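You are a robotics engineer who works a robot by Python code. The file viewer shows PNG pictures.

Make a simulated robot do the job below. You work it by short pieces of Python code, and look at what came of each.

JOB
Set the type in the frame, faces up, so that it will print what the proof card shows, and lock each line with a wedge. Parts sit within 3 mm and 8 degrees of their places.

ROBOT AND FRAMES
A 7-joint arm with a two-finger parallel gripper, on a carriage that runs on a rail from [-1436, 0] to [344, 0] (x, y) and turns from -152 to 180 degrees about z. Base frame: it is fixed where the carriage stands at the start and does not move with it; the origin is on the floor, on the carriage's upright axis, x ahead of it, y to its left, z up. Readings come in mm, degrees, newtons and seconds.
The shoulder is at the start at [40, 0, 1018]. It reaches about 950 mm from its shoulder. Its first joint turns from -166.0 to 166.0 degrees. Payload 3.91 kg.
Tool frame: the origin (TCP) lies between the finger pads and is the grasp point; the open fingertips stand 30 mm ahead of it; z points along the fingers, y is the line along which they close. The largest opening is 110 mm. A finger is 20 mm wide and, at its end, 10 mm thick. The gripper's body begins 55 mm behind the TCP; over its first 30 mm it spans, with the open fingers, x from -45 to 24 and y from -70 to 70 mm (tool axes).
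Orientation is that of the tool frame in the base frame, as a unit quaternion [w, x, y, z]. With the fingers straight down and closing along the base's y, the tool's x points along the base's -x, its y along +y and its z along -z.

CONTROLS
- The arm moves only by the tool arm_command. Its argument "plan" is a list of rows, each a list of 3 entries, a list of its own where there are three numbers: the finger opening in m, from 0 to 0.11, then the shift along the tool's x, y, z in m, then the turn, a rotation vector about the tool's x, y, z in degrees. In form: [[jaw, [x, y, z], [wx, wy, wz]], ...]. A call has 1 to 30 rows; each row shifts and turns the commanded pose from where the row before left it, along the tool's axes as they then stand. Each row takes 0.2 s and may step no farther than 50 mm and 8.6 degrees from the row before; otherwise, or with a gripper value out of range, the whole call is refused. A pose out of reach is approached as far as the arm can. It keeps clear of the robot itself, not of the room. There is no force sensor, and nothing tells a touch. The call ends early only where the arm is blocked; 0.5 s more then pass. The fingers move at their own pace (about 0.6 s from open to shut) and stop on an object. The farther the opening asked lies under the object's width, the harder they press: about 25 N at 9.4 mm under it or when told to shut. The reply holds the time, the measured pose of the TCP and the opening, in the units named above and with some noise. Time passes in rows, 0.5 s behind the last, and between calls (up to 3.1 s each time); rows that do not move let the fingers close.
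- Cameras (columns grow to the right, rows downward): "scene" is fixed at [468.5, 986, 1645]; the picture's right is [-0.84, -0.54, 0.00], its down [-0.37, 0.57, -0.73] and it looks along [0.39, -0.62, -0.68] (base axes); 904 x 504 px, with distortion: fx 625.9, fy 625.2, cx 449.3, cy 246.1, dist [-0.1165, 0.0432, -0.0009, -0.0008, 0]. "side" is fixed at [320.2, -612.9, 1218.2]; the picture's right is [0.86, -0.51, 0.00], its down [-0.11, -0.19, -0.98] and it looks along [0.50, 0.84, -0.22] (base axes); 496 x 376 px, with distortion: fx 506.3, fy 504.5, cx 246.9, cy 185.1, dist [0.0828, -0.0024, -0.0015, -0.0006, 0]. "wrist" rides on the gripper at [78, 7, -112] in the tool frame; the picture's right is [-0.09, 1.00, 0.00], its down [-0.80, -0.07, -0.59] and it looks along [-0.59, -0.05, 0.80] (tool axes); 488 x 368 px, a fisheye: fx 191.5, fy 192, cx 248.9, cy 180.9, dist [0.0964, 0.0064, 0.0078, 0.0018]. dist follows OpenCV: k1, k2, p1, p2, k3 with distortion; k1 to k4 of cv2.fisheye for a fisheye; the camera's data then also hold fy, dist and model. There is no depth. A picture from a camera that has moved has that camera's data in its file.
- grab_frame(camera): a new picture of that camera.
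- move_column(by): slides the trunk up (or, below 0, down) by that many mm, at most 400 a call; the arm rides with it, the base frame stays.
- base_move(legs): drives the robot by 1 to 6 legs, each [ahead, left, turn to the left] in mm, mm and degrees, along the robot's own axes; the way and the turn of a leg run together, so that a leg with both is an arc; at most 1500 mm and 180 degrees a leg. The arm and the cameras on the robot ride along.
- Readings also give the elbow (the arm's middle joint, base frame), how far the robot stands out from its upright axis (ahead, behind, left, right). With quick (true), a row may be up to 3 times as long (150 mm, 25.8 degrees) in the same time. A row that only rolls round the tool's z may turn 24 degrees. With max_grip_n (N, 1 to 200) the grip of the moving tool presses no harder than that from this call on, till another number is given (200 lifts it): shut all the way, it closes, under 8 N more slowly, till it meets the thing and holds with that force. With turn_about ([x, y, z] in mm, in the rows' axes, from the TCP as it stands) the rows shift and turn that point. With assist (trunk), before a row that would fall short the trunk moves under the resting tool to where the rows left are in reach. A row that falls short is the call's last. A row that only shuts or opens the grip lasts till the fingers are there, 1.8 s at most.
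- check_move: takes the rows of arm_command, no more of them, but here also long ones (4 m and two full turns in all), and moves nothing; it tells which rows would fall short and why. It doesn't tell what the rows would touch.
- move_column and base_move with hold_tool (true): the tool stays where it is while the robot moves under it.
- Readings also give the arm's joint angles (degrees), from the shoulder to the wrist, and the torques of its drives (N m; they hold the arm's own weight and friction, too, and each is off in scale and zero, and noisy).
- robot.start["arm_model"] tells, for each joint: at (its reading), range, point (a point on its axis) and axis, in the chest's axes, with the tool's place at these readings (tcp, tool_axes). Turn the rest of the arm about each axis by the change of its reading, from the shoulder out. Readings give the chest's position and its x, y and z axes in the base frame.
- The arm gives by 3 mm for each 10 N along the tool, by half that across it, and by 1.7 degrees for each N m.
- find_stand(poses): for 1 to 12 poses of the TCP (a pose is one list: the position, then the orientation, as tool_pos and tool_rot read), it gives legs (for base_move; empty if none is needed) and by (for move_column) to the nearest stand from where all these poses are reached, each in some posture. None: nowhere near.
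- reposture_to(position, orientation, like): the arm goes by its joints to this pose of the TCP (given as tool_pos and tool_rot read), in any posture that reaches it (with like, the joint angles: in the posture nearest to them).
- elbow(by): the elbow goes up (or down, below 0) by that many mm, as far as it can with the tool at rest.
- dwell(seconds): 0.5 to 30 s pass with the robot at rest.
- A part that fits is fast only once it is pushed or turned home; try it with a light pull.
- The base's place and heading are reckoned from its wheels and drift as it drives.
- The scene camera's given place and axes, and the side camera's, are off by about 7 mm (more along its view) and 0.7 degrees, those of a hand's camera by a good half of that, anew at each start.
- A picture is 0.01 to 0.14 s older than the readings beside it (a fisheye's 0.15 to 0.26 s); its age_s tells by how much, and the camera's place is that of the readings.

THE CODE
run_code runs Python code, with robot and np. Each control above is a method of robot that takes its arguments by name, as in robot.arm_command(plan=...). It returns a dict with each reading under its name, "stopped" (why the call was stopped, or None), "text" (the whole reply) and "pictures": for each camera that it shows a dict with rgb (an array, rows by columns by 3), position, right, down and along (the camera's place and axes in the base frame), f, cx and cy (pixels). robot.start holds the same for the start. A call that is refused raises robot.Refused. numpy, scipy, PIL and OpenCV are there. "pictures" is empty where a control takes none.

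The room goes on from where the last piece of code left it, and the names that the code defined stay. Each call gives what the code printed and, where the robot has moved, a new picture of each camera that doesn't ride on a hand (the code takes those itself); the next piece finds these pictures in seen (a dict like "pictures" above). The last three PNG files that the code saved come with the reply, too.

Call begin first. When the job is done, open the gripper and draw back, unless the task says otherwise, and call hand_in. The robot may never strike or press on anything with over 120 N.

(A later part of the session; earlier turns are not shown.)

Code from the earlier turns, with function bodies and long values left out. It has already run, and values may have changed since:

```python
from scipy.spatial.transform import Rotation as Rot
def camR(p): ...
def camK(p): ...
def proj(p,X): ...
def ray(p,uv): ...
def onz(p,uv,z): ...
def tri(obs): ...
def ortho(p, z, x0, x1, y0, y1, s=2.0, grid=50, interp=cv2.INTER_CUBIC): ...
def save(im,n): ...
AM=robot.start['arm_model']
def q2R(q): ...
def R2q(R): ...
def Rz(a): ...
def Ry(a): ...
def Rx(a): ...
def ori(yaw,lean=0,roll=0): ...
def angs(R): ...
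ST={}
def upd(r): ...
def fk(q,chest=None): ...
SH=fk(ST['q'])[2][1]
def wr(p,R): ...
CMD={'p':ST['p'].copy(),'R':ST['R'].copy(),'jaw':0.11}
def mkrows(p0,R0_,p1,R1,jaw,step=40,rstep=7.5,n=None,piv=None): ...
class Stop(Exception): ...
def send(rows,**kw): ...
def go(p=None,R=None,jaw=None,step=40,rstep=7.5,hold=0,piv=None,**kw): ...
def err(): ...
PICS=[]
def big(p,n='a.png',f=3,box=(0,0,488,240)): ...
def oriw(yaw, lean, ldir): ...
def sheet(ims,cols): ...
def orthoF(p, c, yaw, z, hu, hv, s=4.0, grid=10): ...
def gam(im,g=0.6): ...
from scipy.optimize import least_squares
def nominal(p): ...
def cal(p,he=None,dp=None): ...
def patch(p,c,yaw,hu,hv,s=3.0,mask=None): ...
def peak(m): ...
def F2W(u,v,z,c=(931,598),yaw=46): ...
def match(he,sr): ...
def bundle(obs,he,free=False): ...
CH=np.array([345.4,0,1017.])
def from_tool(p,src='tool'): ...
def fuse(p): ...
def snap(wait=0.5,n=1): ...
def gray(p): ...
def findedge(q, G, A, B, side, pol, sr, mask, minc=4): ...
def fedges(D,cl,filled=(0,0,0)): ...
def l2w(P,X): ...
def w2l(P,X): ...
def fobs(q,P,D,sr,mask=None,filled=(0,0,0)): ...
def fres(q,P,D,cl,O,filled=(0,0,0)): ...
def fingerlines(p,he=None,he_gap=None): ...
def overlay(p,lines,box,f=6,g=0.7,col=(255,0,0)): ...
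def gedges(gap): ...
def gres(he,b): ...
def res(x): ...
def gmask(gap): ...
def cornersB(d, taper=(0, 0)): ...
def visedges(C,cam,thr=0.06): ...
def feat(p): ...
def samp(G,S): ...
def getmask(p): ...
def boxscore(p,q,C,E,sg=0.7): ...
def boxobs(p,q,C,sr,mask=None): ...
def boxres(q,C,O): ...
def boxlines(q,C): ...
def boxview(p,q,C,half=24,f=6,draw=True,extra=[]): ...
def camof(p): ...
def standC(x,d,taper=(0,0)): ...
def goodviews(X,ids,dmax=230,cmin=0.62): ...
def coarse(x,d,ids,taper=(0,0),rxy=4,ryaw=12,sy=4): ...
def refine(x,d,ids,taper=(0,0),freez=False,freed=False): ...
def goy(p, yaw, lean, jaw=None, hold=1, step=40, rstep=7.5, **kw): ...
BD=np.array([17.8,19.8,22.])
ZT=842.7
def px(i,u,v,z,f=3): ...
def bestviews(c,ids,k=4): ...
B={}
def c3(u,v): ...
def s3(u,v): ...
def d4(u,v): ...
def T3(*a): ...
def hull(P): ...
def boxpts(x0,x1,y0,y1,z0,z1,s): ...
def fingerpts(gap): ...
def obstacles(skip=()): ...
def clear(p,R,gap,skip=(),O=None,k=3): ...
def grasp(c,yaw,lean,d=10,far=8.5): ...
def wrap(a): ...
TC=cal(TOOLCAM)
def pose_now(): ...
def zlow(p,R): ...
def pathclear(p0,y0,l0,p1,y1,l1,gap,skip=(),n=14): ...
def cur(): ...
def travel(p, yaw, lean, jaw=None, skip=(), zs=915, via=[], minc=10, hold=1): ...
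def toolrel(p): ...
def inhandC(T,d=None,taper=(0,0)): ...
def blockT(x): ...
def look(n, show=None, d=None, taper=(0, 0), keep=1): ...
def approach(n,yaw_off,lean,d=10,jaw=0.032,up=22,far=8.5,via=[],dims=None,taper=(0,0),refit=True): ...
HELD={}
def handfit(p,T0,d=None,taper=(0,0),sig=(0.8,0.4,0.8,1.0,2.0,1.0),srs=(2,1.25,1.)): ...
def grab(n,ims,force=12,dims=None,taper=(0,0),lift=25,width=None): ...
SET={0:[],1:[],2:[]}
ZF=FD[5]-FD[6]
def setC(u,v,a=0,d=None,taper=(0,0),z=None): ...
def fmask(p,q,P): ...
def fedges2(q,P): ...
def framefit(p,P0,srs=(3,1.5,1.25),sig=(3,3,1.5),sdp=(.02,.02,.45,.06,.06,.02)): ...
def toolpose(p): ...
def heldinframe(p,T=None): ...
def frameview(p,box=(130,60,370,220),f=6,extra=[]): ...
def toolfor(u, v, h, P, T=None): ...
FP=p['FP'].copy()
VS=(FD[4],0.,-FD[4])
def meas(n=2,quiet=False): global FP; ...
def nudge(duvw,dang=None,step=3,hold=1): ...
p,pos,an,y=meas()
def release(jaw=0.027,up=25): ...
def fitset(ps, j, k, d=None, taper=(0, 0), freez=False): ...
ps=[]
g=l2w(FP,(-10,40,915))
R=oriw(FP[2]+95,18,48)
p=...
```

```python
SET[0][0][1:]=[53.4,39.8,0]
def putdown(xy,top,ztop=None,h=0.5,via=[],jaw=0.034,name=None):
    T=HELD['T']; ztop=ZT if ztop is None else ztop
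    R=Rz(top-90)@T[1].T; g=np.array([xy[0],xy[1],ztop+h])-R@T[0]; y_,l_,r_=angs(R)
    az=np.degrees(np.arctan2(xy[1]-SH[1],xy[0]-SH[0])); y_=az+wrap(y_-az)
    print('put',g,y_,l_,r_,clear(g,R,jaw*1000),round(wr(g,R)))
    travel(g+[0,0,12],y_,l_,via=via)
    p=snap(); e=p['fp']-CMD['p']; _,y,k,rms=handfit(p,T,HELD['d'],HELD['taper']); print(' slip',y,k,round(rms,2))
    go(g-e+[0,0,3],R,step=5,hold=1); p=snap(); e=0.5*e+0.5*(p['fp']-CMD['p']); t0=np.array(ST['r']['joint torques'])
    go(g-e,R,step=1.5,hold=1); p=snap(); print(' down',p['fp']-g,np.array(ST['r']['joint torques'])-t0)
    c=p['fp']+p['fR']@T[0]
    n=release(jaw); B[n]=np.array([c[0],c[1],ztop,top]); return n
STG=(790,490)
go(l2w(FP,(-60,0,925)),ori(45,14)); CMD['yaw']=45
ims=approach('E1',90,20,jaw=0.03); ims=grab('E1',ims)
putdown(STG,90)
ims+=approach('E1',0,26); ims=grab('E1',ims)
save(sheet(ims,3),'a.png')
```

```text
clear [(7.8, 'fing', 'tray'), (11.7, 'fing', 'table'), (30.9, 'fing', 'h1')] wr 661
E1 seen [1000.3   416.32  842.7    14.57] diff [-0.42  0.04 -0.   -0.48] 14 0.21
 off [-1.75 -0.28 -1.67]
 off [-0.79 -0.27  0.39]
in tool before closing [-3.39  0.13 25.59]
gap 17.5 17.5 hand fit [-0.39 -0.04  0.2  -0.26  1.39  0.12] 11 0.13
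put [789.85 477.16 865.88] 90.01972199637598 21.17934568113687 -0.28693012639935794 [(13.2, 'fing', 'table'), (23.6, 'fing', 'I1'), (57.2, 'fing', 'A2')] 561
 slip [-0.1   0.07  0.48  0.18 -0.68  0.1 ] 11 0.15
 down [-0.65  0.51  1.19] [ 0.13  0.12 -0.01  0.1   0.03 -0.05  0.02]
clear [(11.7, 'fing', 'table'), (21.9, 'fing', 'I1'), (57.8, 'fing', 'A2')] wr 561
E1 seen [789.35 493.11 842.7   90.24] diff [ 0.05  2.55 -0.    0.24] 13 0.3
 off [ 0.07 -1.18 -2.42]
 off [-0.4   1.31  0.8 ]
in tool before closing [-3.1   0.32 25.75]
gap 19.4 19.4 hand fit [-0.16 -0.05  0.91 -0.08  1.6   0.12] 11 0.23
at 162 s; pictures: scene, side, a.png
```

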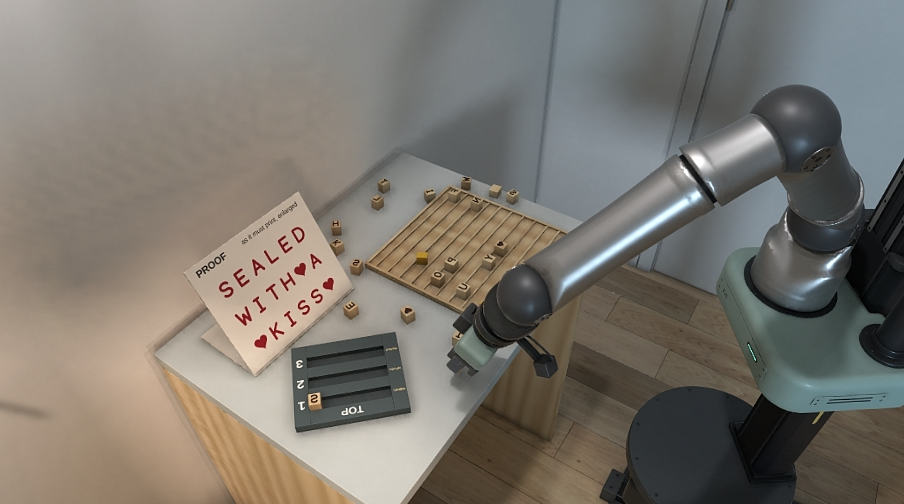

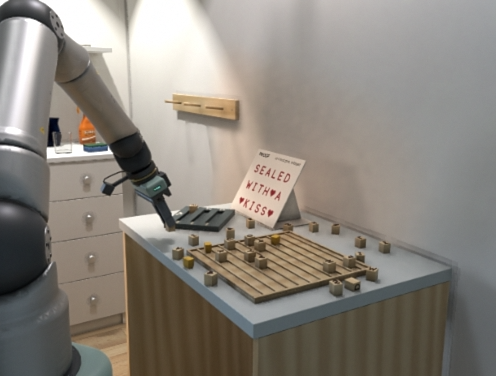

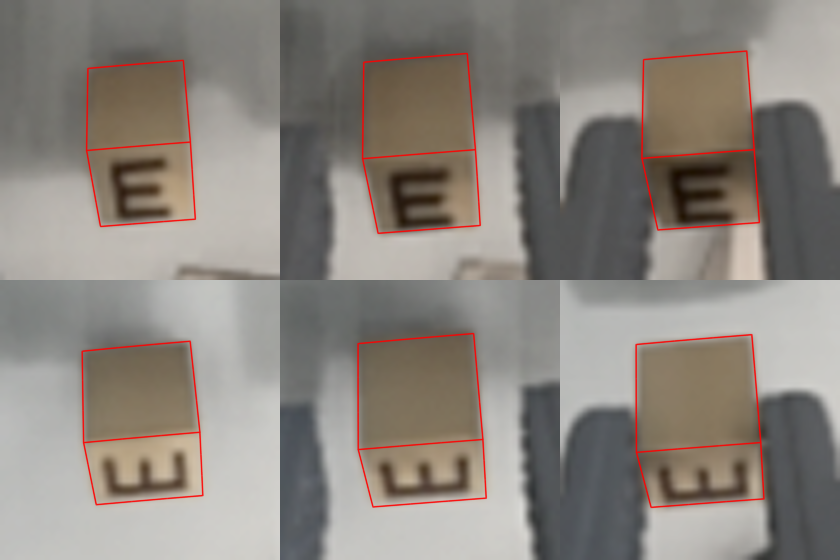

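```python
def force(dt,at=None):
    # outside force on the tool (frame axes), from a change of the drive torques
    tp,tR,pts=fk(ST['q'],CH); r=ST['r']; CR=np.array(r['chest axes']).T; R=np.eye(3); J=[]
    at=tp+tR@np.array([0,0,35.]) if at is None else at
    for i in range(7):
        a=np.array(AM['axis'][i]); J.append(np.cross(CR@R@a,at-pts[i])/1000); R=R@Rot.from_rotvec(a*np.radians(ST['q'][i]-AM['at'][i])).as_matrix()
    w=1/np.array([.2,.25,.2,.15,.06,.06,.06]); F=np.linalg.lstsq(np.array(J)*w[:,None],-np.array(dt)*w,rcond=None)[0]
    return Rz(-FP[2])@F
TQ=[]
def tq(n=2):
    a=[ST['r']['joint torques']]
    for i in range(n-1): a.append(upd(robot.dwell(seconds=0.5))['joint torques'])
    return np.mean(a,0)
def overview():
    global FP
    travel(l2w(FP,(-10,5,935)),FP[2],16)
    p=snap(n=2); P,k,rms,dp=framefit(p,FP); print('frame',P,k,round(rms,2))
    if k<30 or rms>0.45 or np.linalg.norm(P[:2]-FP[:2])>2.5: save(frameview(p,(110,20,400,220),5),'a.png'); print('frame moved or fit bad'); raise Stop()
    FP=0.5*FP+0.5*P
    return p
def tighten():
    HELD['T'],y,k,rms=handfit(PICS[-1],HELD['T0'],HELD['d'],HELD['taper'],sig=(0.8,0.3,0.8,0.6,0.4,0.6))
    if rms>0.45: print('hand fit poor',y,k,rms); raise Stop()
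def enter(j,ue,ims,back=3.0):
    v=VS[j]; u=ue-back
    g,R=toolfor(u,v,17.5,FP); y_,l_,r_=angs(R); print('wr',round(wr(g,R)),'lean',round(l_,1))
    goy(g+[0,0,25],y_,l_,hold=0); go(g,R,step=10,hold=1)
    p,pos,an,y=meas(quiet=True)
    nudge([u-pos[0],0.8*(v-pos[1]),11.8-pos[2]]); 
    for i in range(4):
        p,pos,an,y0=meas(quiet=True); print('  hover',pos,an)
        if abs(pos[1]-v)<0.3 and pos[0]<ue-min(1.2,back*.6): break
        nudge([0.6*(u-pos[0]),0.5*(v-pos[1]),0.5*(11.5-pos[2])])
    t0=tq(2)
    for attempt in range(4):
        nudge([0,0,7.6-pos[2]],step=1.5); p,pos,an,y=meas(quiet=True); F=force(tq(1)-t0); print('  entry',pos,'F',F,'slip',y-y0)
        if F[2]<1.5 and abs((y-y0)[2])<0.7 and pos[2]<8.6: break
        if attempt==3: ims.append(frameview(p,(200,110,300,190),5)); save(sheet(ims,4),'a.png'); raise Stop()
        nudge([0,np.clip(v-pos[1],-.5,.5),3.5]); p,pos,an,y=meas(quiet=True)
    nudge([0,0,4-pos[2]],step=1.5); p,pos,an,y=meas(quiet=True); F=force(tq(1)-t0)
    if F[2]>3: print('  resisted',pos,F); raise Stop()
    nudge([0,0.5*(v-pos[1]),1.4-pos[2]],step=1.5); p,pos,an,y=meas(quiet=True); F=force(tq(1)-t0); print('  low',pos,'F',F,'slip',y-y0)
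    return p,pos,y0,t0
def slide(j,ue,pos,y0,t0,ims):
    t1=tq(2); du=max(0.5,ue-0.3-pos[0])
    for i in range(6):
        nudge([du,0,0],step=1); p,pos,an,y=meas(quiet=True); F=force(tq(2)-t1); print('  slide',pos,'F',F,'slip',y-y0,'frame',p['FP'])
        if F[0]<-0.9 or pos[0]>ue+1.6: break
        du=0.6
    ims.append(boxview(p,TC,inhandC(HELD['T']),28,5))
    return pos
def check(j,ims):
    u=SET[j][-1][1]
    l=27 if u>25 else 20
    goy(l2w(FP,(u-2,VS[j],915)),FP[2],max(l,cur()[2]-3),jaw=0.06); p=snap(n=3); P,k,rms,dp=framefit(p,FP)
    y,k2,r2=fitset([p],j,len(SET[j])-1); print('set',SET[j][-1][0],y,k2,round(r2,2),'frame',P,k,round(rms,2))
    SET[j][-1][1:]=[float(v) for v in y[:3]]
    ims.append(gam(orthoF(camof(p),l2w(P,(u+8,VS[j],0)),P[2],ZF+22,28,28,5,0)))
def place(j,ims):
    ue=53.5-18.0*len(SET[j])
    overview(); p,pos,y0,t0=enter(j,ue,ims); pos=slide(j,ue,pos,y0,t0,ims)
    n=release(); SET[j].append([n,ue,VS[j],0]); check(j,ims)
    return ims
tighten(); ims=place(0,[]); save(sheet(ims,4),'a.png')
```

```text
frame [923.73 597.84  45.58] 69 0.23
wr 726 lean 25.9
  hover [32.39 39.69 10.9 ] [ 0.34 -0.04  0.13]
  entry [32.37 39.72  7.7 ] F [ 0.09  0.04 -0.  ] slip [-0.01  0.02  0.06 -0.09  0.43  0.12]
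  low [31.67 40.26  2.19] F [-0.06  0.02  0.13] slip [ 0.06 -0.03 -0.14  0.05 -0.28  0.22]
  slide [35.54 40.29  2.04] F [ 0.2  -0.3  -0.32] slip [-0.05 -0.01  0.2  -0.32  0.14  0.37] frame [924.82 598.42  45.41]
  slide [35.99 40.21  2.13] F [-1.25  0.39 -0.45] slip [-0.   -0.04  0.11 -0.14  0.19  0.31] frame [924.67 598.43  45.4 ]
set E1 [ 35.21  40.35   0.93 850.77] 7 0.37 frame [924.48 597.86  45.44] 80 0.13
at 182 s; pictures: scene, side, a.png
```

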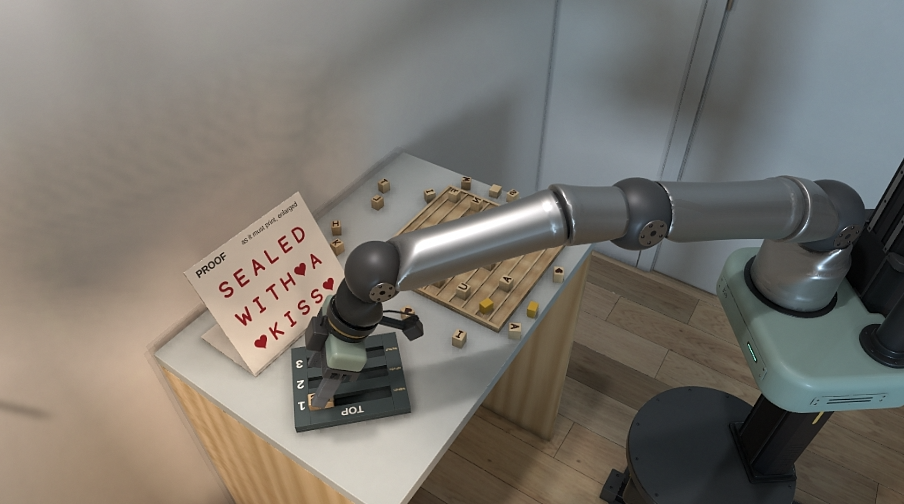

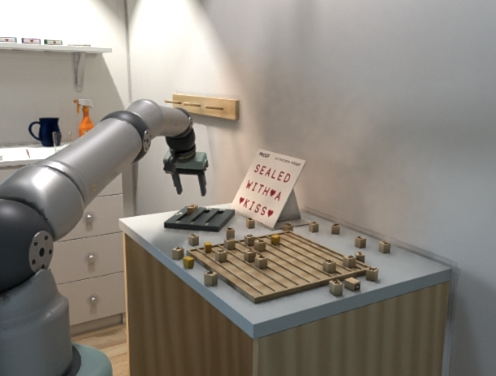

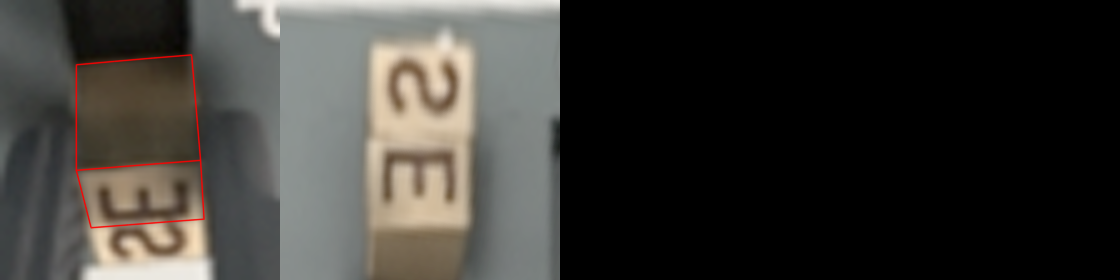

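```python
def do(n,j,lean,d=10,jaw=0.032,via=[],back=[],**kw):
    ims=approach(n,0,lean,d=d,jaw=jaw,via=via,**kw); grab(n,ims); tighten()
    for v in back: travel(*v)
    place(j,ims); return ims
HOME=(l2w(FP,(-70,-10,925)),45,16)
goy(*HOME,hold=0)
ims=do('A2',0,21,d=8.5,jaw=0.027); save(sheet(ims,5),'a.png')
```

```text
clear [(1.2, 'fing', 'tray'), (13.2, 'fing', 'table'), (20.3, 'fing', 'w1')] wr 498
A2 seen [ 754.02  368.67  842.7  -152.59] diff [ 0.29 -0.2  -0.   -0.75] 13 0.13
 off [-0.14  0.18 -1.21]
 off [-0.25  0.18 -0.68]
in tool before closing [-2.3   0.11 26.4 ]
gap 19.3 19.3 hand fit [-0.18 -0.02 -0.18 -0.23  1.06  0.43] 9 0.2
frame [924.23 597.6   45.54] 71 0.24
wr 726 lean 21.4
  hover [14.85 40.61 12.53] [0.33 0.16 0.15]
  hover [14.6  39.65 12.52] [0.34 0.18 0.15]
  entry [15.37 39.59  6.23] F [ 0.22  0.09 -0.27] slip [-0.4  -0.18  1.46 -0.22  1.52  0.66]
  entry [15.54 40.06  7.33] F [ 0.15 -0.09 -0.08] slip [-0.4  -0.16  1.47 -0.21  1.57  0.52]
  entry [15.25 39.65  7.9 ] F [ 0.03  0.09 -0.  ] slip [-0.44  0.06  1.62  0.01  1.89 -0.08]
  entry [14.28 39.94  7.96] F [0.12 0.02 0.05] slip [-0.39 -0.2   1.46 -0.13  1.73  0.39]
Traceback (most recent call last):
  File "code35", line 8, in <module>
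    ims=do('A2',0,21,d=8.5,jaw=0.027); save(sheet(ims,5),'a.png')
  File "code35", line 5, in do
    place(j,ims); return ims
    ~~~~~^^^^^^^
  File "code34", line 62, in place
    overview(); p,pos,y0,t0=enter(j,ue,ims); pos=slide(j,ue,pos,y0,t0,ims)
                            ~~~~~^^^^^^^^^^
  File "code34", line 39, in enter
    if attempt==3: ims.append(frameview(p,(200,110,300,190),5)); save(sheet(ims,4),'a.png'); raise Stop()
                                                                                             ^^^^^^^^^^^^
Stop
at 213 s; pictures: scene, side, a.png
```

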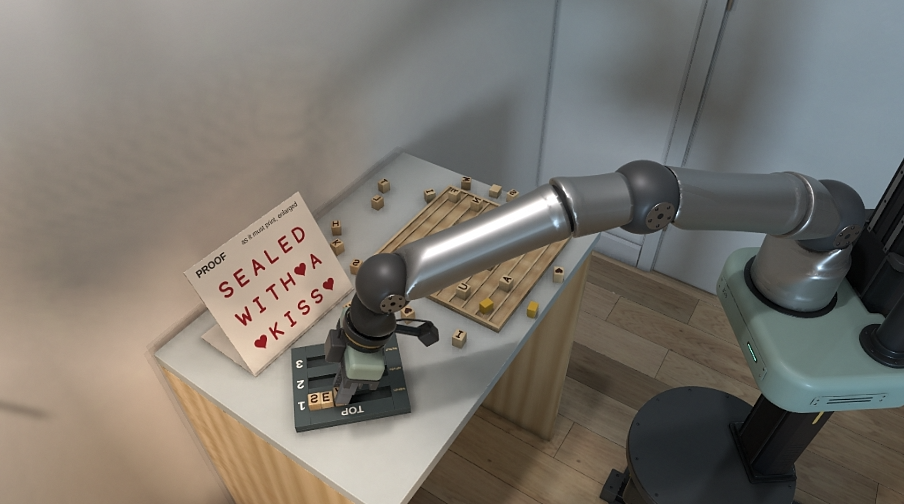

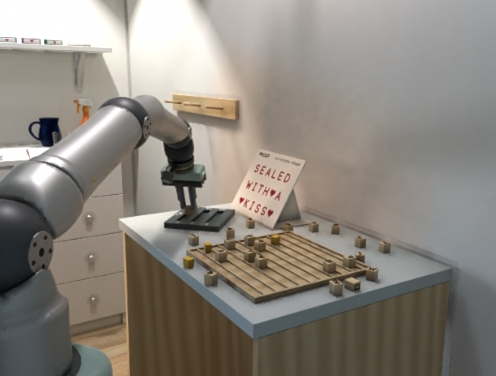

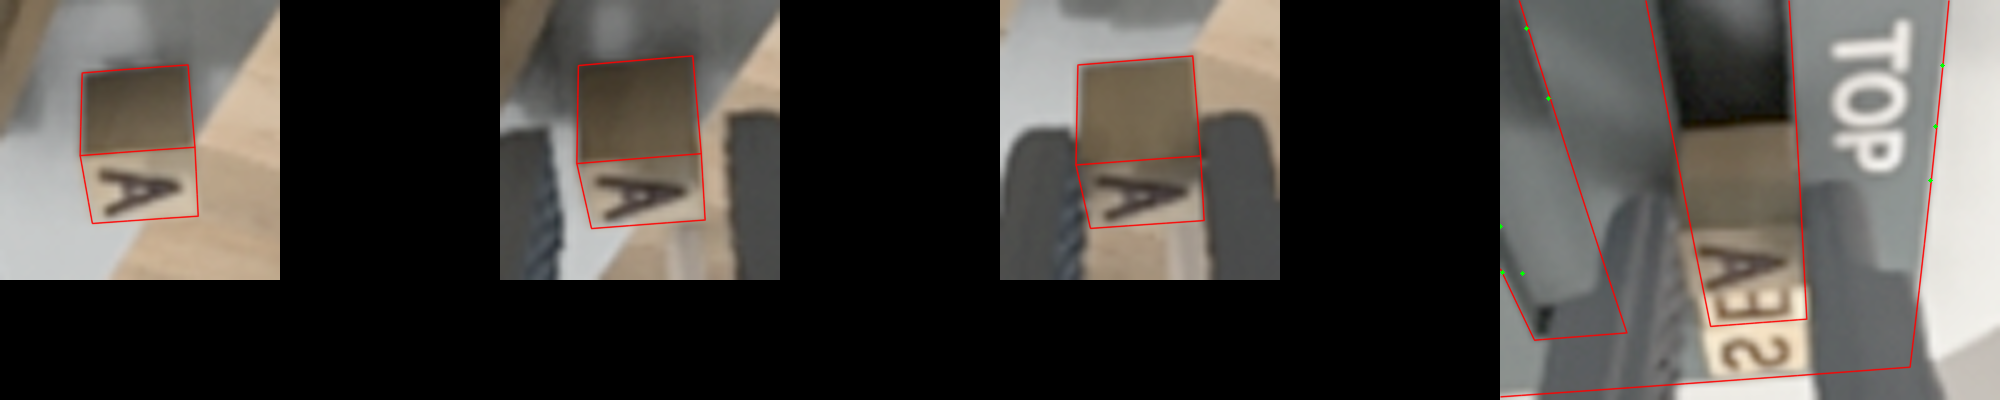

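```python
p=PICS[-1]
save(sheet([boxview(p,TC,inhandC(HELD['T']),24,12,dr) for dr in(0,1)],2),'b.png')
def handfit(p,T0,d=None,taper=(0,0),sig=(0.8,0.4,0.8,1.0,2.0,1.0),srs=(2,1.25,1.)):
    d=BD if d is None else d
    q=dict(TC); y=np.zeros(6); m=gmask(p['gap']+3.5)
    def TT(y): return T0[0]+y[:3],Rot.from_rotvec(np.radians(y[3:])).as_matrix()@T0[1]
    C=inhandC(T0,d,taper); far=set(np.argsort(C[:4,0])[:2]) if 'FP' in p else None
    for sr in srs:
        O=[o for o in boxobs(p,q,inhandC(TT(y),d,taper),sr,m) if {o[0],o[1]}!=far]
        y=least_squares(lambda y:np.r_[boxres(q,inhandC(TT(y),d,taper),O)/0.3,y/np.array(sig)],y,loss='soft_l1').x
    r=boxres(q,inhandC(TT(y),d,taper),O)
    return TT(y),y,len(O),np.sqrt(np.mean(r**2)) if len(O) else 9
print(handfit(p,HELD['T'],sig=(0.8,0.4,0.8,1,1,1))[1:])
def enter(j,ue,ims,back=3.0,resume=False):
    v=VS[j]; u=ue-back
    if not resume:
        g,R=toolfor(u,v,17.5,FP); y_,l_,r_=angs(R); print('wr',round(wr(g,R)),'lean',round(l_,1))
        goy(g+[0,0,25],y_,l_,hold=0); go(g,R,step=10,hold=1)
    p,pos,an,y=meas(quiet=True)
    nudge([u-pos[0],0.8*(v-pos[1]),11.8-pos[2]]); 
    for i in range(4):
        p,pos,an,y0=meas(quiet=True); print('  hover',pos,an)
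        if (abs(pos[1]-v)<0.3 and pos[0]<ue-min(1.2,back*.6)) or i==3: break
        nudge([0.6*(u-pos[0]),0.5*(v-pos[1]),0.5*(11.5-pos[2])])
    t0=tq(2)
    for attempt in range(4):
        nudge([0,0,7.6-pos[2]],step=1.5); p,pos,an,y=meas(quiet=True); F=force(tq(1)-t0); print('  entry',pos,'F',F,'slip',y-y0)
        if F[2]<1.5 and (y-y0)[2]>-1.2 and pos[2]<8.8: break
        if attempt==3: ims.append(frameview(p,(200,110,300,190),5)); save(sheet(ims,4),'a.png'); raise Stop()
        nudge([0,np.clip(v-pos[1],-.5,.5),3.5]); p,pos,an,y=meas(quiet=True)
    nudge([0,0,4-pos[2]],step=1.5); p,pos,an,y=meas(quiet=True); F=force(tq(1)-t0)
    if F[2]>3: print('  resisted',pos,F); raise Stop()
    nudge([0,0.5*(v-pos[1]),1.2-pos[2]],step=1.5); p,pos,an,y=meas(quiet=True); F=force(tq(1)-t0); print('  low',pos,'F',F,'slip',y-y0)
    return p,pos,y0,t0
ims=[]; j=0; ue=53.5-36
p,pos,y0,t0=enter(j,ue,ims,resume=True); pos=slide(j,ue,pos,y0,t0,ims)
n=release(); SET[j].append([n,ue,VS[j],0]); check(j,ims); save(sheet(ims,5),'a.png')
```

```text
(array([ 0.3 ,  0.03, -0.08, -0.41,  1.25,  0.82]), 7, np.float64(0.17633924602436457))
  hover [15.31 39.7  12.39] [0.36 0.17 0.16]
  entry [15.16 39.77  7.54] F [-0.04  0.1  -0.11] slip [ 0.08 -0.04 -0.05  0.12  0.07 -0.29]
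  low [15.25 39.84  1.68] F [ 0.2  -0.04 -0.22] slip [ 0.09 -0.13 -0.1   0.29 -0.51 -0.52]
  slide [17.25 39.44  0.52] F [-0.13  0.01 -0.11] slip [ 0.08 -0.16 -0.1   0.3  -0.64 -0.53] frame [924.6  597.87  45.5 ]
  slide [17.29 39.4   0.54] F [-0.14  0.11 -0.04] slip [ 0.01 -0.13 -0.07  0.24 -0.77 -0.43] frame [924.56 597.88  45.5 ]
  slide [17.7  39.71  0.75] F [-2.31 -0.81 -0.17] slip [-0.05 -0.08 -0.01  0.15 -0.86 -0.27] frame [923.92 597.8   45.48]
set A2 [ 17.12  40.03   0.17 850.76] 8 0.25 frame [924.66 597.71  45.47] 82 0.13
at 228 s; pictures: scene, side, b.png, a.png
```

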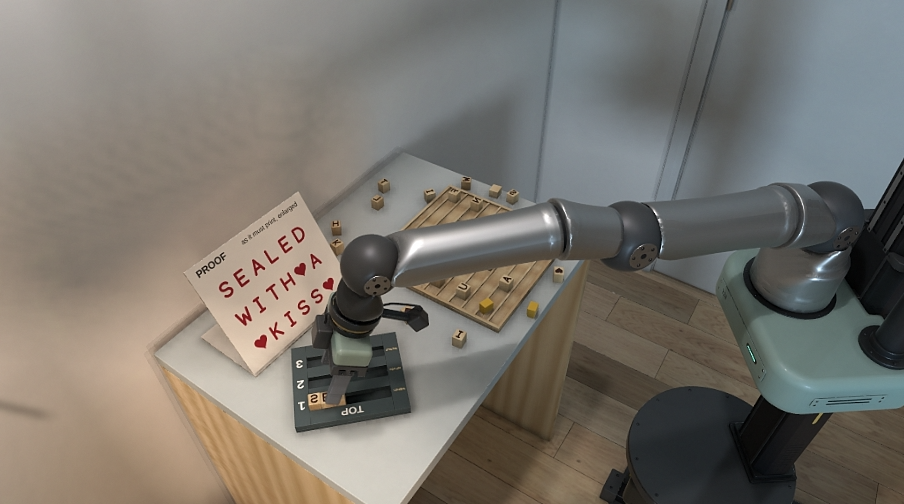

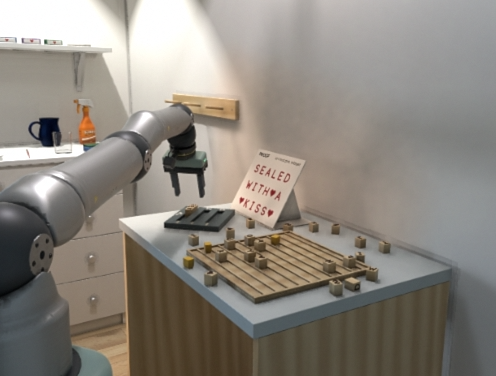

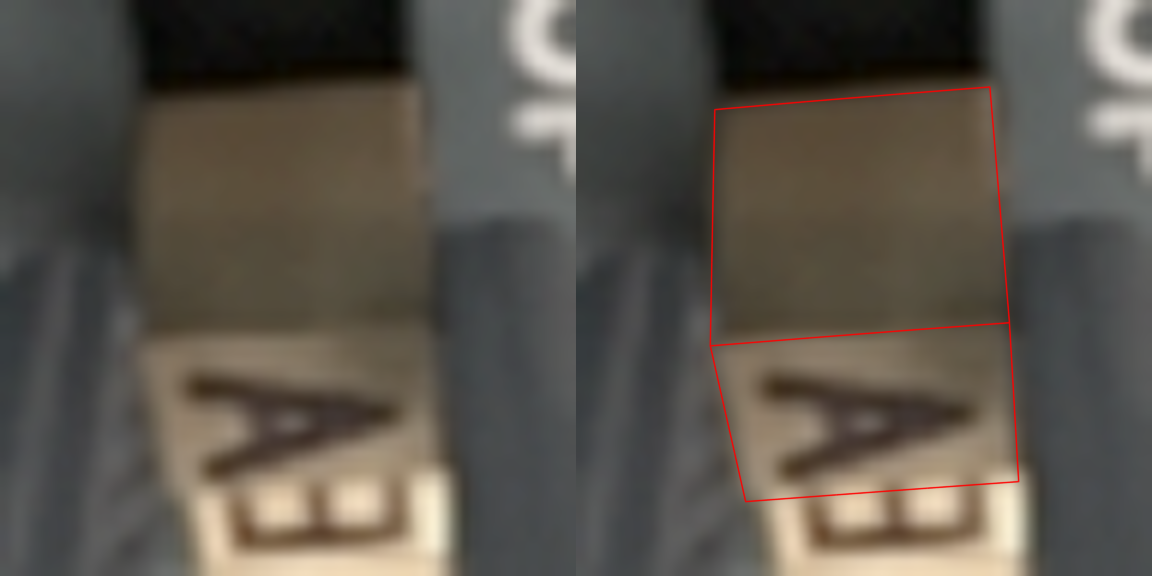

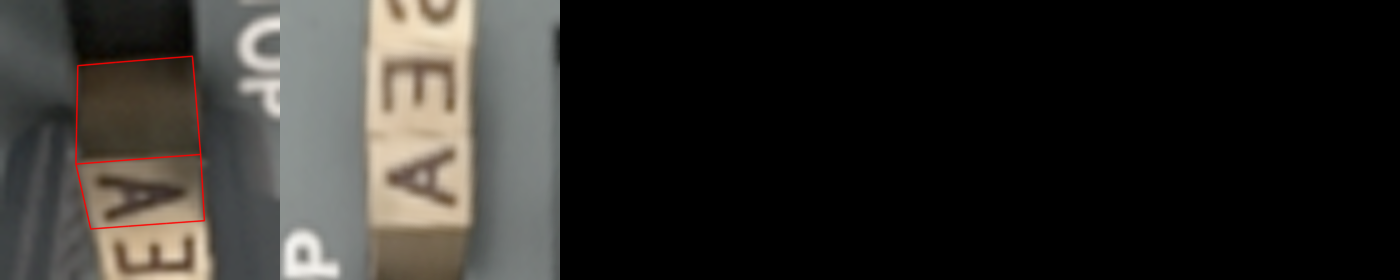

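```python
def check(j,ims):
    u=SET[j][-1][1]
    l=28 if u>25 else 22
    goy(l2w(FP,(u-6,VS[j],915)),FP[2],max(l,cur()[2]-2),jaw=0.06); p=snap(n=3); P,k,rms,dp=framefit(p,FP)
    y,k2,r2=fitset([p],j,len(SET[j])-1); print('set',SET[j][-1][0],y,k2,round(r2,2),'frame',P,k,round(rms,2))
    SET[j][-1][1:]=[float(v) for v in y[:3]]
    ims.append(gam(orthoF(camof(p),l2w(P,(u+8,VS[j],0)),P[2],ZF+22,28,28,5,0)))
    goy(l2w(FP,(-70,-10,925)),45,18,hold=0)
goy(*HOME,hold=0)
MID=((980,300,925),15,20)
ims=approach('L',180,24,via=[MID]); grab('L',ims); tighten()
putdown(STG,48,via=[MID])
ims+=approach('L',0,20); grab('L',ims); tighten()
save(sheet(ims,4),'a.png')
place(0,ims); save(sheet(ims,4),'a.png')
```

```text
clear [(11.7, 'fing', 'table'), (12.4, 'fing', 'T'), (51.4, 'fing', 'H')] wr 717
L seen [1160.5   223.74  842.7   -92.93] diff [0.68 0.15 0.   0.06] 14 0.26
 off [ 0.98  0.25 -2.27]
 off [ 0.43 -1.13  1.07]
in tool before closing [-2.78 -0.22 25.84]
gap 19.1 19.1 hand fit [-0.14 -0.02 -0.06 -0.17  1.53  0.38] 10 0.09
put [799.77 481.23 865.51] 138.1445309348476 24.23015842166305 -0.12425647392733065 [(13.0, 'fing', 'table'), (19.8, 'fing', 'I1'), (51.0, 'fing', 'frame')] 630
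 slip [ 0.03 -0.26  0.41 -0.45  0.02  0.37] 11 0.24
 down [0.1  0.67 0.25] [ 0.2   0.26  0.01 -0.05 -0.02  0.   -0.01]
clear [(11.7, 'fing', 'table'), (29.0, 'fing', 'I1'), (52.9, 'fing', 'frame')] wr 631
L seen [789.02 491.52 842.7   46.95] diff [-0.99  0.81 -0.   -1.05] 14 0.28
 off [ 0.49  0.44 -2.91]
 off [-0.56 -0.87  0.85]
in tool before closing [-3.53  0.25 24.97]
gap 19.5 19.5 hand fit [-0.99 -0.11  0.29 -0.36  1.77  0.27] 10 0.19
frame [923.9  597.97  45.56] 70 0.23
wr 711 lean 20.2
  hover [-4.47 39.57 12.  ] [ 0.62 -0.01  0.15]
  hover [-4.25 40.57 11.92] [ 0.61 -0.02  0.16]
  hover [-3.32 40.3  11.76] [ 0.61 -0.03  0.15]
  hover [-3.25 40.31 11.86] [ 0.6  -0.03  0.14]
  entry [-2.2  40.02  6.47] F [ 0.4  -0.05 -0.29] slip [-0.02 -0.02  0.05 -0.01 -0.03  0.09]
  low [-2.71 40.06  1.42] F [ 0.24 -0.11 -0.16] slip [ 0.    0.   -0.09  0.24 -0.35 -0.22]
  slide [-1.12 39.84  0.76] F [-0.04 -0.01 -0.08] slip [ 0.01  0.09 -0.09  0.21 -0.49  0.07] frame [923.92 597.32  45.57]
  slide [-0.24 39.6   1.71] F [-0.11  0.08 -0.29] slip [-0.02  0.02  0.01  0.11 -0.27  0.02] frame [923.48 596.83  45.55]
  slide [ 0.23 40.09  1.57] F [-1.96 -0.72 -0.43] slip [-0.01  0.01 -0.02  0.15 -0.39 -0.15] frame [924.   597.56  45.55]
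set L [ -0.62  40.15   0.3  850.77] 8 0.51 frame [924.73 597.72  45.48] 91 0.2
at 297 s; pictures: scene, side, a.png
```

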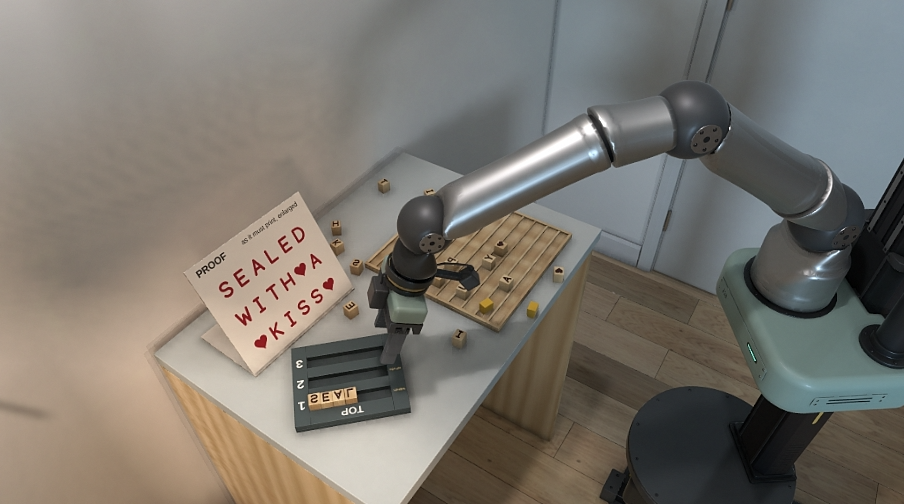

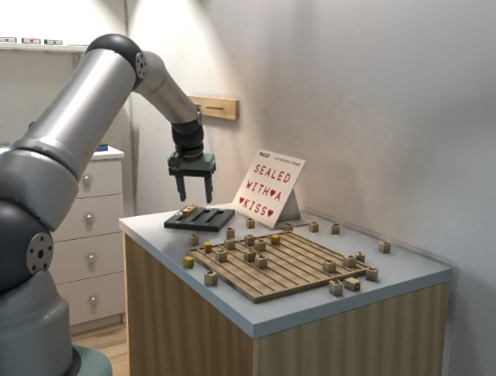

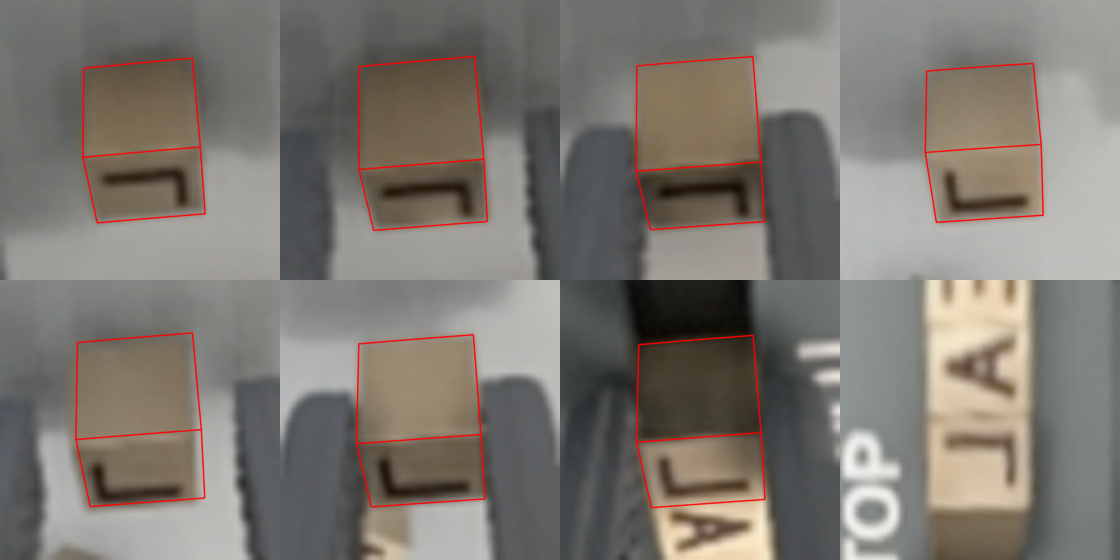

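```python
ims=approach('E2',180,25,via=[((920,490,920),5,24)]); grab('E2',ims); tighten()
putdown(STG,48,via=[((900,490,920),5,24)])
ims+=approach('E2',0,20); grab('E2',ims); tighten()
save(sheet(ims,4),'a.png')
place(0,ims); save(sheet(ims,4),'a.png')
```

```text
clear [(11.7, 'fing', 'table'), (30.2, 'fing', 'card'), (30.6, 'fing', 'frame')] wr 720
E2 seen [1013.82  483.74  842.7  -101.48] diff [ 0.09  0.1   0.   -1.57] 12 0.12
 off [ 0.73 -0.18 -2.81]
 off [0.07 0.21 1.53]
in tool before closing [-3.01 -0.06 26.04]
gap 19.3 19.3 hand fit [-0.28 -0.09 -0.02 -0.14  1.52  0.18] 11 0.08
put [800.24 480.64 865.39] 138.07119921856352 25.027285843829894 -0.10996780981457924 [(12.9, 'fing', 'table'), (19.3, 'fing', 'I1'), (50.6, 'fing', 'frame')] 630
 slip [ 0.09 -0.21  0.42 -0.49 -0.19  0.34] 10 0.1
 down [-0.56  0.28  0.87] [ 0.07  0.15  0.14  0.15  0.02  0.   -0.01]
clear [(11.7, 'fing', 'table'), (29.2, 'fing', 'I1'), (53.1, 'fing', 'frame')] wr 630
E2 seen [790.89 492.16 842.7   46.58] diff [ 1.61  1.84 -0.   -1.42] 14 0.3
 off [ 0.16  0.98 -1.45]
 off [ 0.44 -0.62  0.73]
in tool before closing [-2.93 -0.07 24.41]
gap 19.2 19.2 hand fit [-0.67 -0.14  0.37 -0.26  1.68  0.38] 11 0.17
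frame [924.09 597.8   45.51] 67 0.23
wr 694 lean 20.2
  hover [-21.26  39.55  11.39] [ 0.44 -0.09  0.3 ]
  hover [-21.24  39.59  11.41] [ 0.42 -0.09  0.29]
  entry [-22.12  39.87   8.13] F [ 0.11 -0.14 -0.09] slip [ 0.04 -0.01  0.04  0.03  0.13 -0.06]
  low [-22.21  39.38   1.33] F [-0.08 -0.03  0.02] slip [-0.01  0.02  0.03  0.14 -0.58  0.12]
  slide [-18.91  39.46   0.84] F [ 0.16 -0.19 -0.09] slip [-0.01  0.07  0.03  0.08 -0.59 -0.06] frame [923.83 597.45  45.52]
  slide [-18.91  39.49   0.83] F [ 0.09 -0.03 -0.1 ] slip [-0.03  0.    0.    0.07 -0.67 -0.02] frame [923.81 597.44  45.53]
  slide [-17.95  40.16   1.8 ] F [-0.54 -0.23 -0.53] slip [ 0.03  0.03  0.01  0.13 -0.49 -0.13] frame [924.07 598.03  45.53]
  slide [-17.48  40.05   1.86] F [-1.77  0.03 -0.27] slip [ 0.01  0.02  0.05 -0.03 -0.4  -0.06] frame [924.46 597.31  45.55]
set E2 [-19.88  40.38  -0.1  850.76] 8 0.18 frame [924.27 597.84  45.51] 86 0.14
at 363 s; pictures: scene, side, a.png
```

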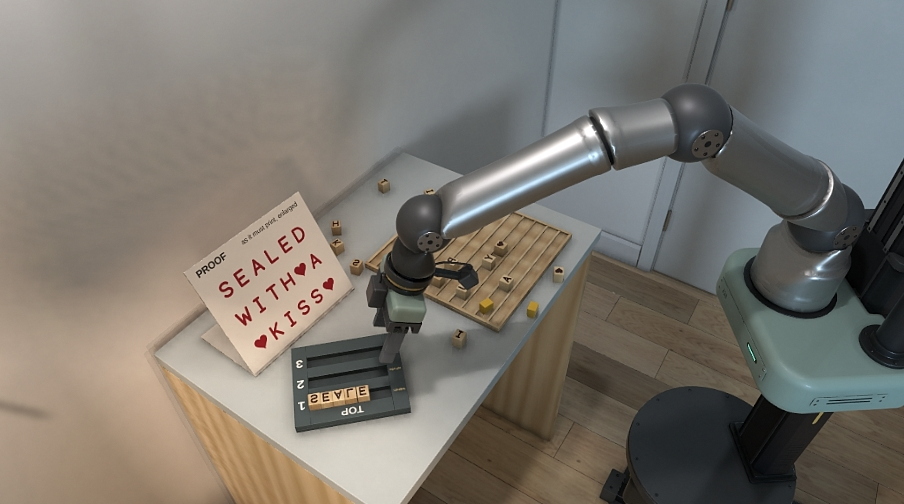

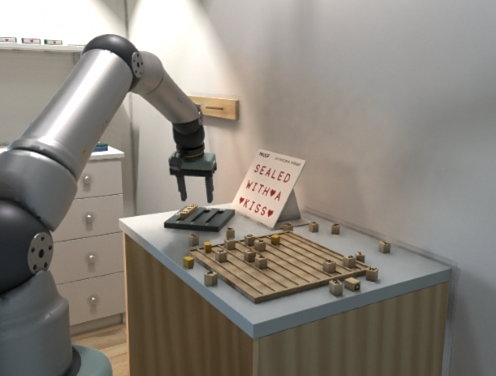

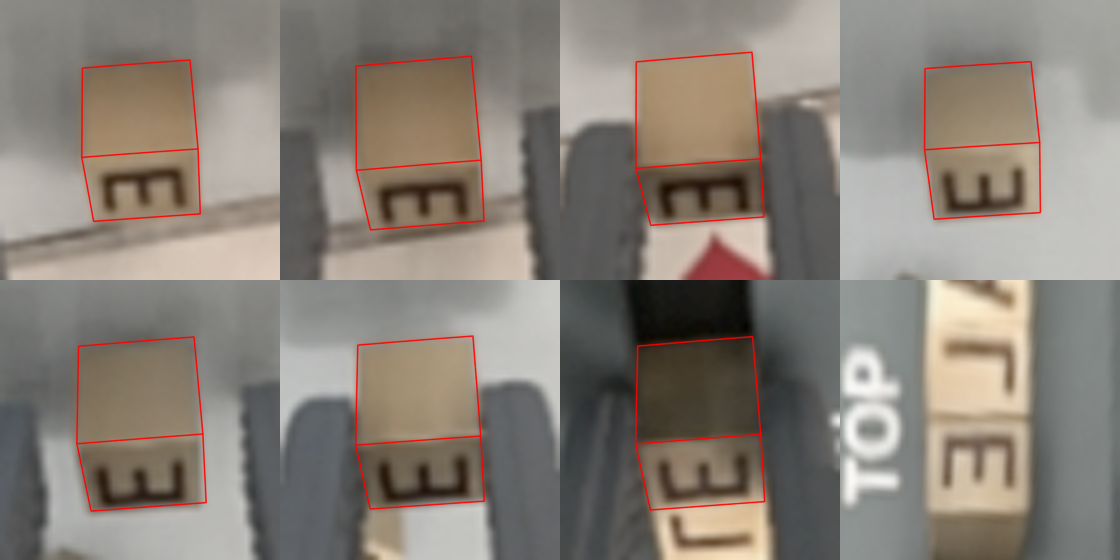

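```python
def slide(j,ue,pos,y0,t0,ims,fmin=0.9):
    t1=tq(2); du=max(0.5,ue-0.3-pos[0]); dz=np.clip(0.6-pos[2],-1,0)
    for i in range(7):
        nudge([du,0,dz],step=1); p,pos,an,y=meas(quiet=True); F=force(tq(2)-t1); print('  slide',pos,'F',F,'slip',y-y0)
        if F[0]<-fmin or pos[0]>ue+1.8: break
        du=0.6; dz=0 if F[2]>0.8 else np.clip(0.5*(0.3-pos[2]),-.6,0)
    if F[2]<0.5 and pos[2]>0.5:
        nudge([0,0,-min(pos[2]-0.1,1.2)],step=1); p,pos,an,y=meas(quiet=True); F=force(tq(2)-t1); print('  seat',pos,'F',F)
    ims.append(boxview(p,TC,inhandC(HELD['T'],HELD['d'],HELD['taper']),28,5))
    return pos
for d_ in(10,8.5):
    print(clear(*grasp(B['W'],B['W'][3]-90,31,d_),30,('W',),k=4), clear(*grasp(B['I2'],B['I2'][3]-90,26,d_),28,('I2',),k=4), clear(*grasp(B['S2'],B['S2'][3]-90,20,d_),28,('S2',),k=4))
ims=do('W',1,31,d=9,jaw=0.029,via=[((950,250,935),0,24)],back=[((950,250,935),0,24)]); save(sheet(ims,5),'a.png')
```

```text
[(3.6, 'fing', 'tray'), (11.7, 'fing', 'table'), (12.2, 'fing', 'F'), (17.4, 'fing', 'D')] [(-0.3, 'fing', 'tray'), (5.1, 'fing', 'F'), (11.7, 'fing', 'table'), (34.3, 'fing', 'W')] [(-0.3, 'fing', 'tray'), (7.1, 'fing', 'card'), (11.7, 'fing', 'table'), (25.3, 'body', 'card')]
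[(5.5, 'fing', 'tray'), (13.2, 'fing', 'table'), (13.8, 'fing', 'F'), (18.6, 'fing', 'D')] [(1.2, 'fing', 'tray'), (6.6, 'fing', 'F'), (13.2, 'fing', 'table'), (34.2, 'fing', 'W')] [(1.2, 'fing', 'tray'), (7.1, 'fing', 'card'), (13.2, 'fing', 'table'), (26.1, 'body', 'card')]
clear [(5.0, 'fing', 'tray'), (12.7, 'fing', 'table'), (13.3, 'fing', 'F')] wr 624
W seen [1041.24   68.43  842.7    26.47] diff [ 0.19  0.86 -0.   -2.59] 13 0.34
 off [-0.16 -0.81 -1.34]
 off [ 0.03  0.04 -0.95]
in tool before closing [-1.03 -0.79 25.35]
gap 19.2 19.2 hand fit [ 0.44  0.1   0.22 -0.35  1.45  0.62] 9 0.11
frame [924.25 597.62  45.52] 68 0.22
wr 727 lean 30.8
  hover [50.66 -0.6  11.12] [ 0.15 -0.05  0.51]
  hover [50.6  -0.54 11.24] [ 0.16 -0.07  0.51]
  hover [50.55 -0.56 11.27] [ 0.15 -0.08  0.5 ]
  hover [49.4   0.67 11.33] [ 0.12 -0.12  0.51]
  entry [50.4   0.39  7.54] F [ 0.24 -0.2  -0.3 ] slip [ 0.01  0.04  0.03  0.18 -0.03  0.05]
  low [50.69  0.34  0.79] F [ 0.42 -0.1  -0.37] slip [-0.31  0.01  0.52 -0.   -0.56 -0.28]
  slide [52.52  0.42  0.2 ] F [-0.11 -1.86 -0.03] slip [-0.05  0.    0.27  0.2  -0.09 -0.35]
  slide [52.56  0.45  0.2 ] F [-0.34 -2.19 -0.06] slip [-0.11  0.04  0.37  0.09 -0.15 -0.22]
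  slide [52.74  0.4   0.29] F [-2.47 -0.18 -0.1 ] slip [-0.33  0.05  0.52  0.01 -0.67 -0.32]
set W [ 53.35   0.18   1.71 850.76] 6 0.53 frame [924.16 598.13  45.52] 49 0.12
at 406 s; pictures: scene, side, a.png
```

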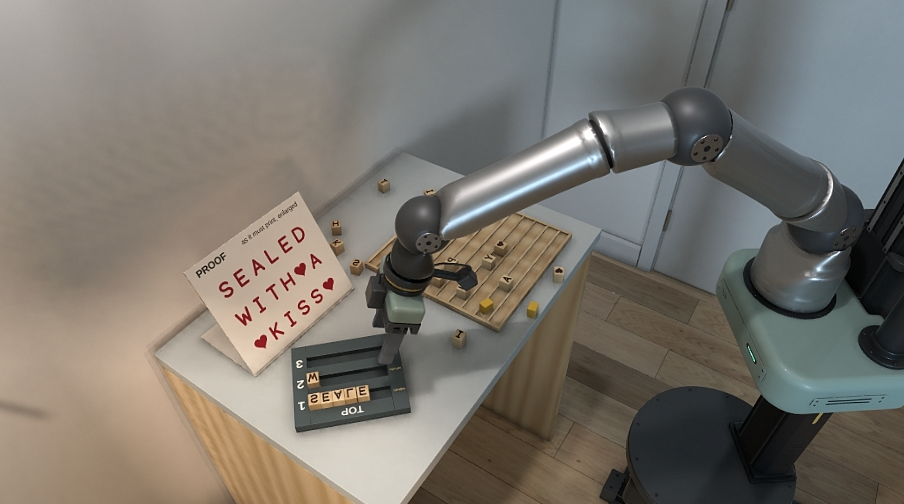

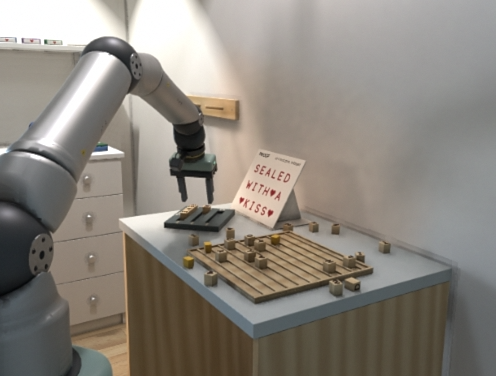

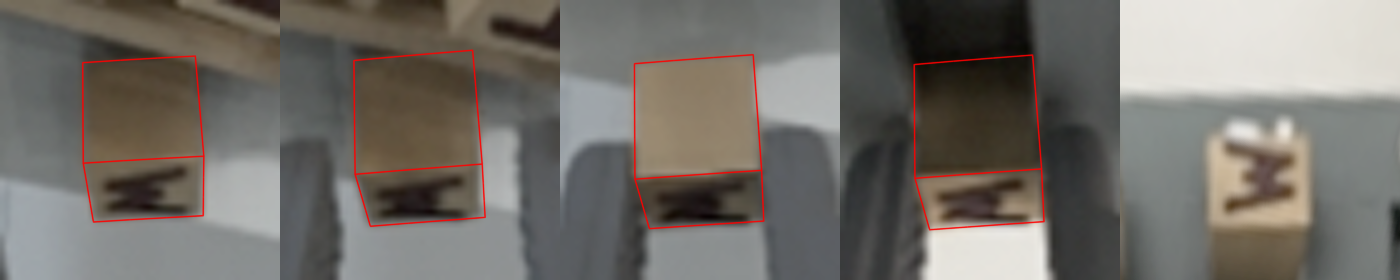

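```python
def enter(j,ue,ims,back=3.0,resume=False,hlow=1.2):
    v=VS[j]; u=ue-back
    if not resume:
        g,R=toolfor(u,v,17.5,FP); y_,l_,r_=angs(R); print('wr',round(wr(g,R)),'lean',round(l_,1))
        goy(g+[0,0,25],y_,l_,hold=0); go(g,R,step=10,hold=1)
    p,pos,an,y=meas(quiet=True)
    nudge([u-pos[0],0.8*(v-pos[1]),11.8-pos[2]]); 
    for i in range(5):
        p,pos,an,y0=meas(quiet=True); print('  hover',pos,an)
        if (abs(pos[1]-v)<0.33 and pos[0]<ue-min(1.2,back*.6)) or i==4: break
        nudge([0,0,3],hold=0); nudge([0.6*(u-pos[0]),0.5*(v-pos[1]),-3+0.5*(11.5-pos[2])])
    t0=tq(2)
    for attempt in range(4):
        nudge([0,0,7.6-pos[2]],step=1.5); p,pos,an,y=meas(quiet=True); F=force(tq(1)-t0); print('  entry',pos,'F',F,'slip',y-y0)
        if F[2]<1.5 and (y-y0)[2]>-1.2 and pos[2]<8.8: break
        if attempt==3 or (y-y0)[2]<-1.2: ims.append(frameview(p,(200,110,300,190),5)); save(sheet(ims,4),'a.png'); raise Stop()
        nudge([0,np.clip(v-pos[1],-.5,.5),3.5]); p,pos,an,y=meas(quiet=True)
    nudge([0,0,4-pos[2]],step=1.5); p,pos,an,y=meas(quiet=True); F=force(tq(1)-t0)
    if F[2]>3: print('  resisted',pos,F); raise Stop()
    nudge([0,0.5*(v-pos[1]),hlow-pos[2]],step=1.5); p,pos,an,y=meas(quiet=True); F=force(tq(1)-t0); print('  low',pos,'F',F,'slip',y-y0)
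    return p,pos,y0,t0
ims=do('I1',1,26); save(sheet(ims,5),'a.png')
```

```text
clear [(11.7, 'fing', 'table'), (20.3, 'fing', 'tray'), (28.5, 'fing', 'w2')] wr 526
I1 seen [822.7  434.13 842.7   96.15] diff [ 0.27  0.59  0.   -0.86] 14 0.13
 off [-0.    1.07 -2.23]
 off [ 0.64  1.04 -0.11]
in tool before closing [-2.62 -1.   25.2 ]
gap 19.3 19.3 hand fit [ 0.02 -0.06 -0.27 -0.07 -1.97  0.32] 11 0.14
frame [924.02 597.61  45.56] 65 0.23
wr 726 lean 25.6
  hover [33.07  0.83 11.55] [ 0.46 -0.18  0.38]
  hover [31.93  0.03 11.28] [ 0.46 -0.16  0.37]
  entry [32.3  -0.    7.82] F [ 0.01  0.   -0.03] slip [ 0.1   0.06 -0.09  0.01  0.16  0.05]
  low [32.37  0.4   1.38] F [ 0.13 -0.2  -0.32] slip [-0.04  0.17  0.08  0.13 -0.36 -0.  ]
  slide [34.89 -0.14  0.31] F [ 0.09  0.01 -0.03] slip [-0.16  0.13  0.09  0.6  -0.88 -0.6 ]
  slide [35.39 -0.28  0.5 ] F [-1.23  0.35  0.14] slip [-0.12  0.07  0.02  0.53 -0.85 -0.68]
set I1 [ 35.24  -0.22   0.62 850.76] 8 0.35 frame [923.04 597.23  45.51] 53 0.13
at 440 s; pictures: scene, side, a.png
```

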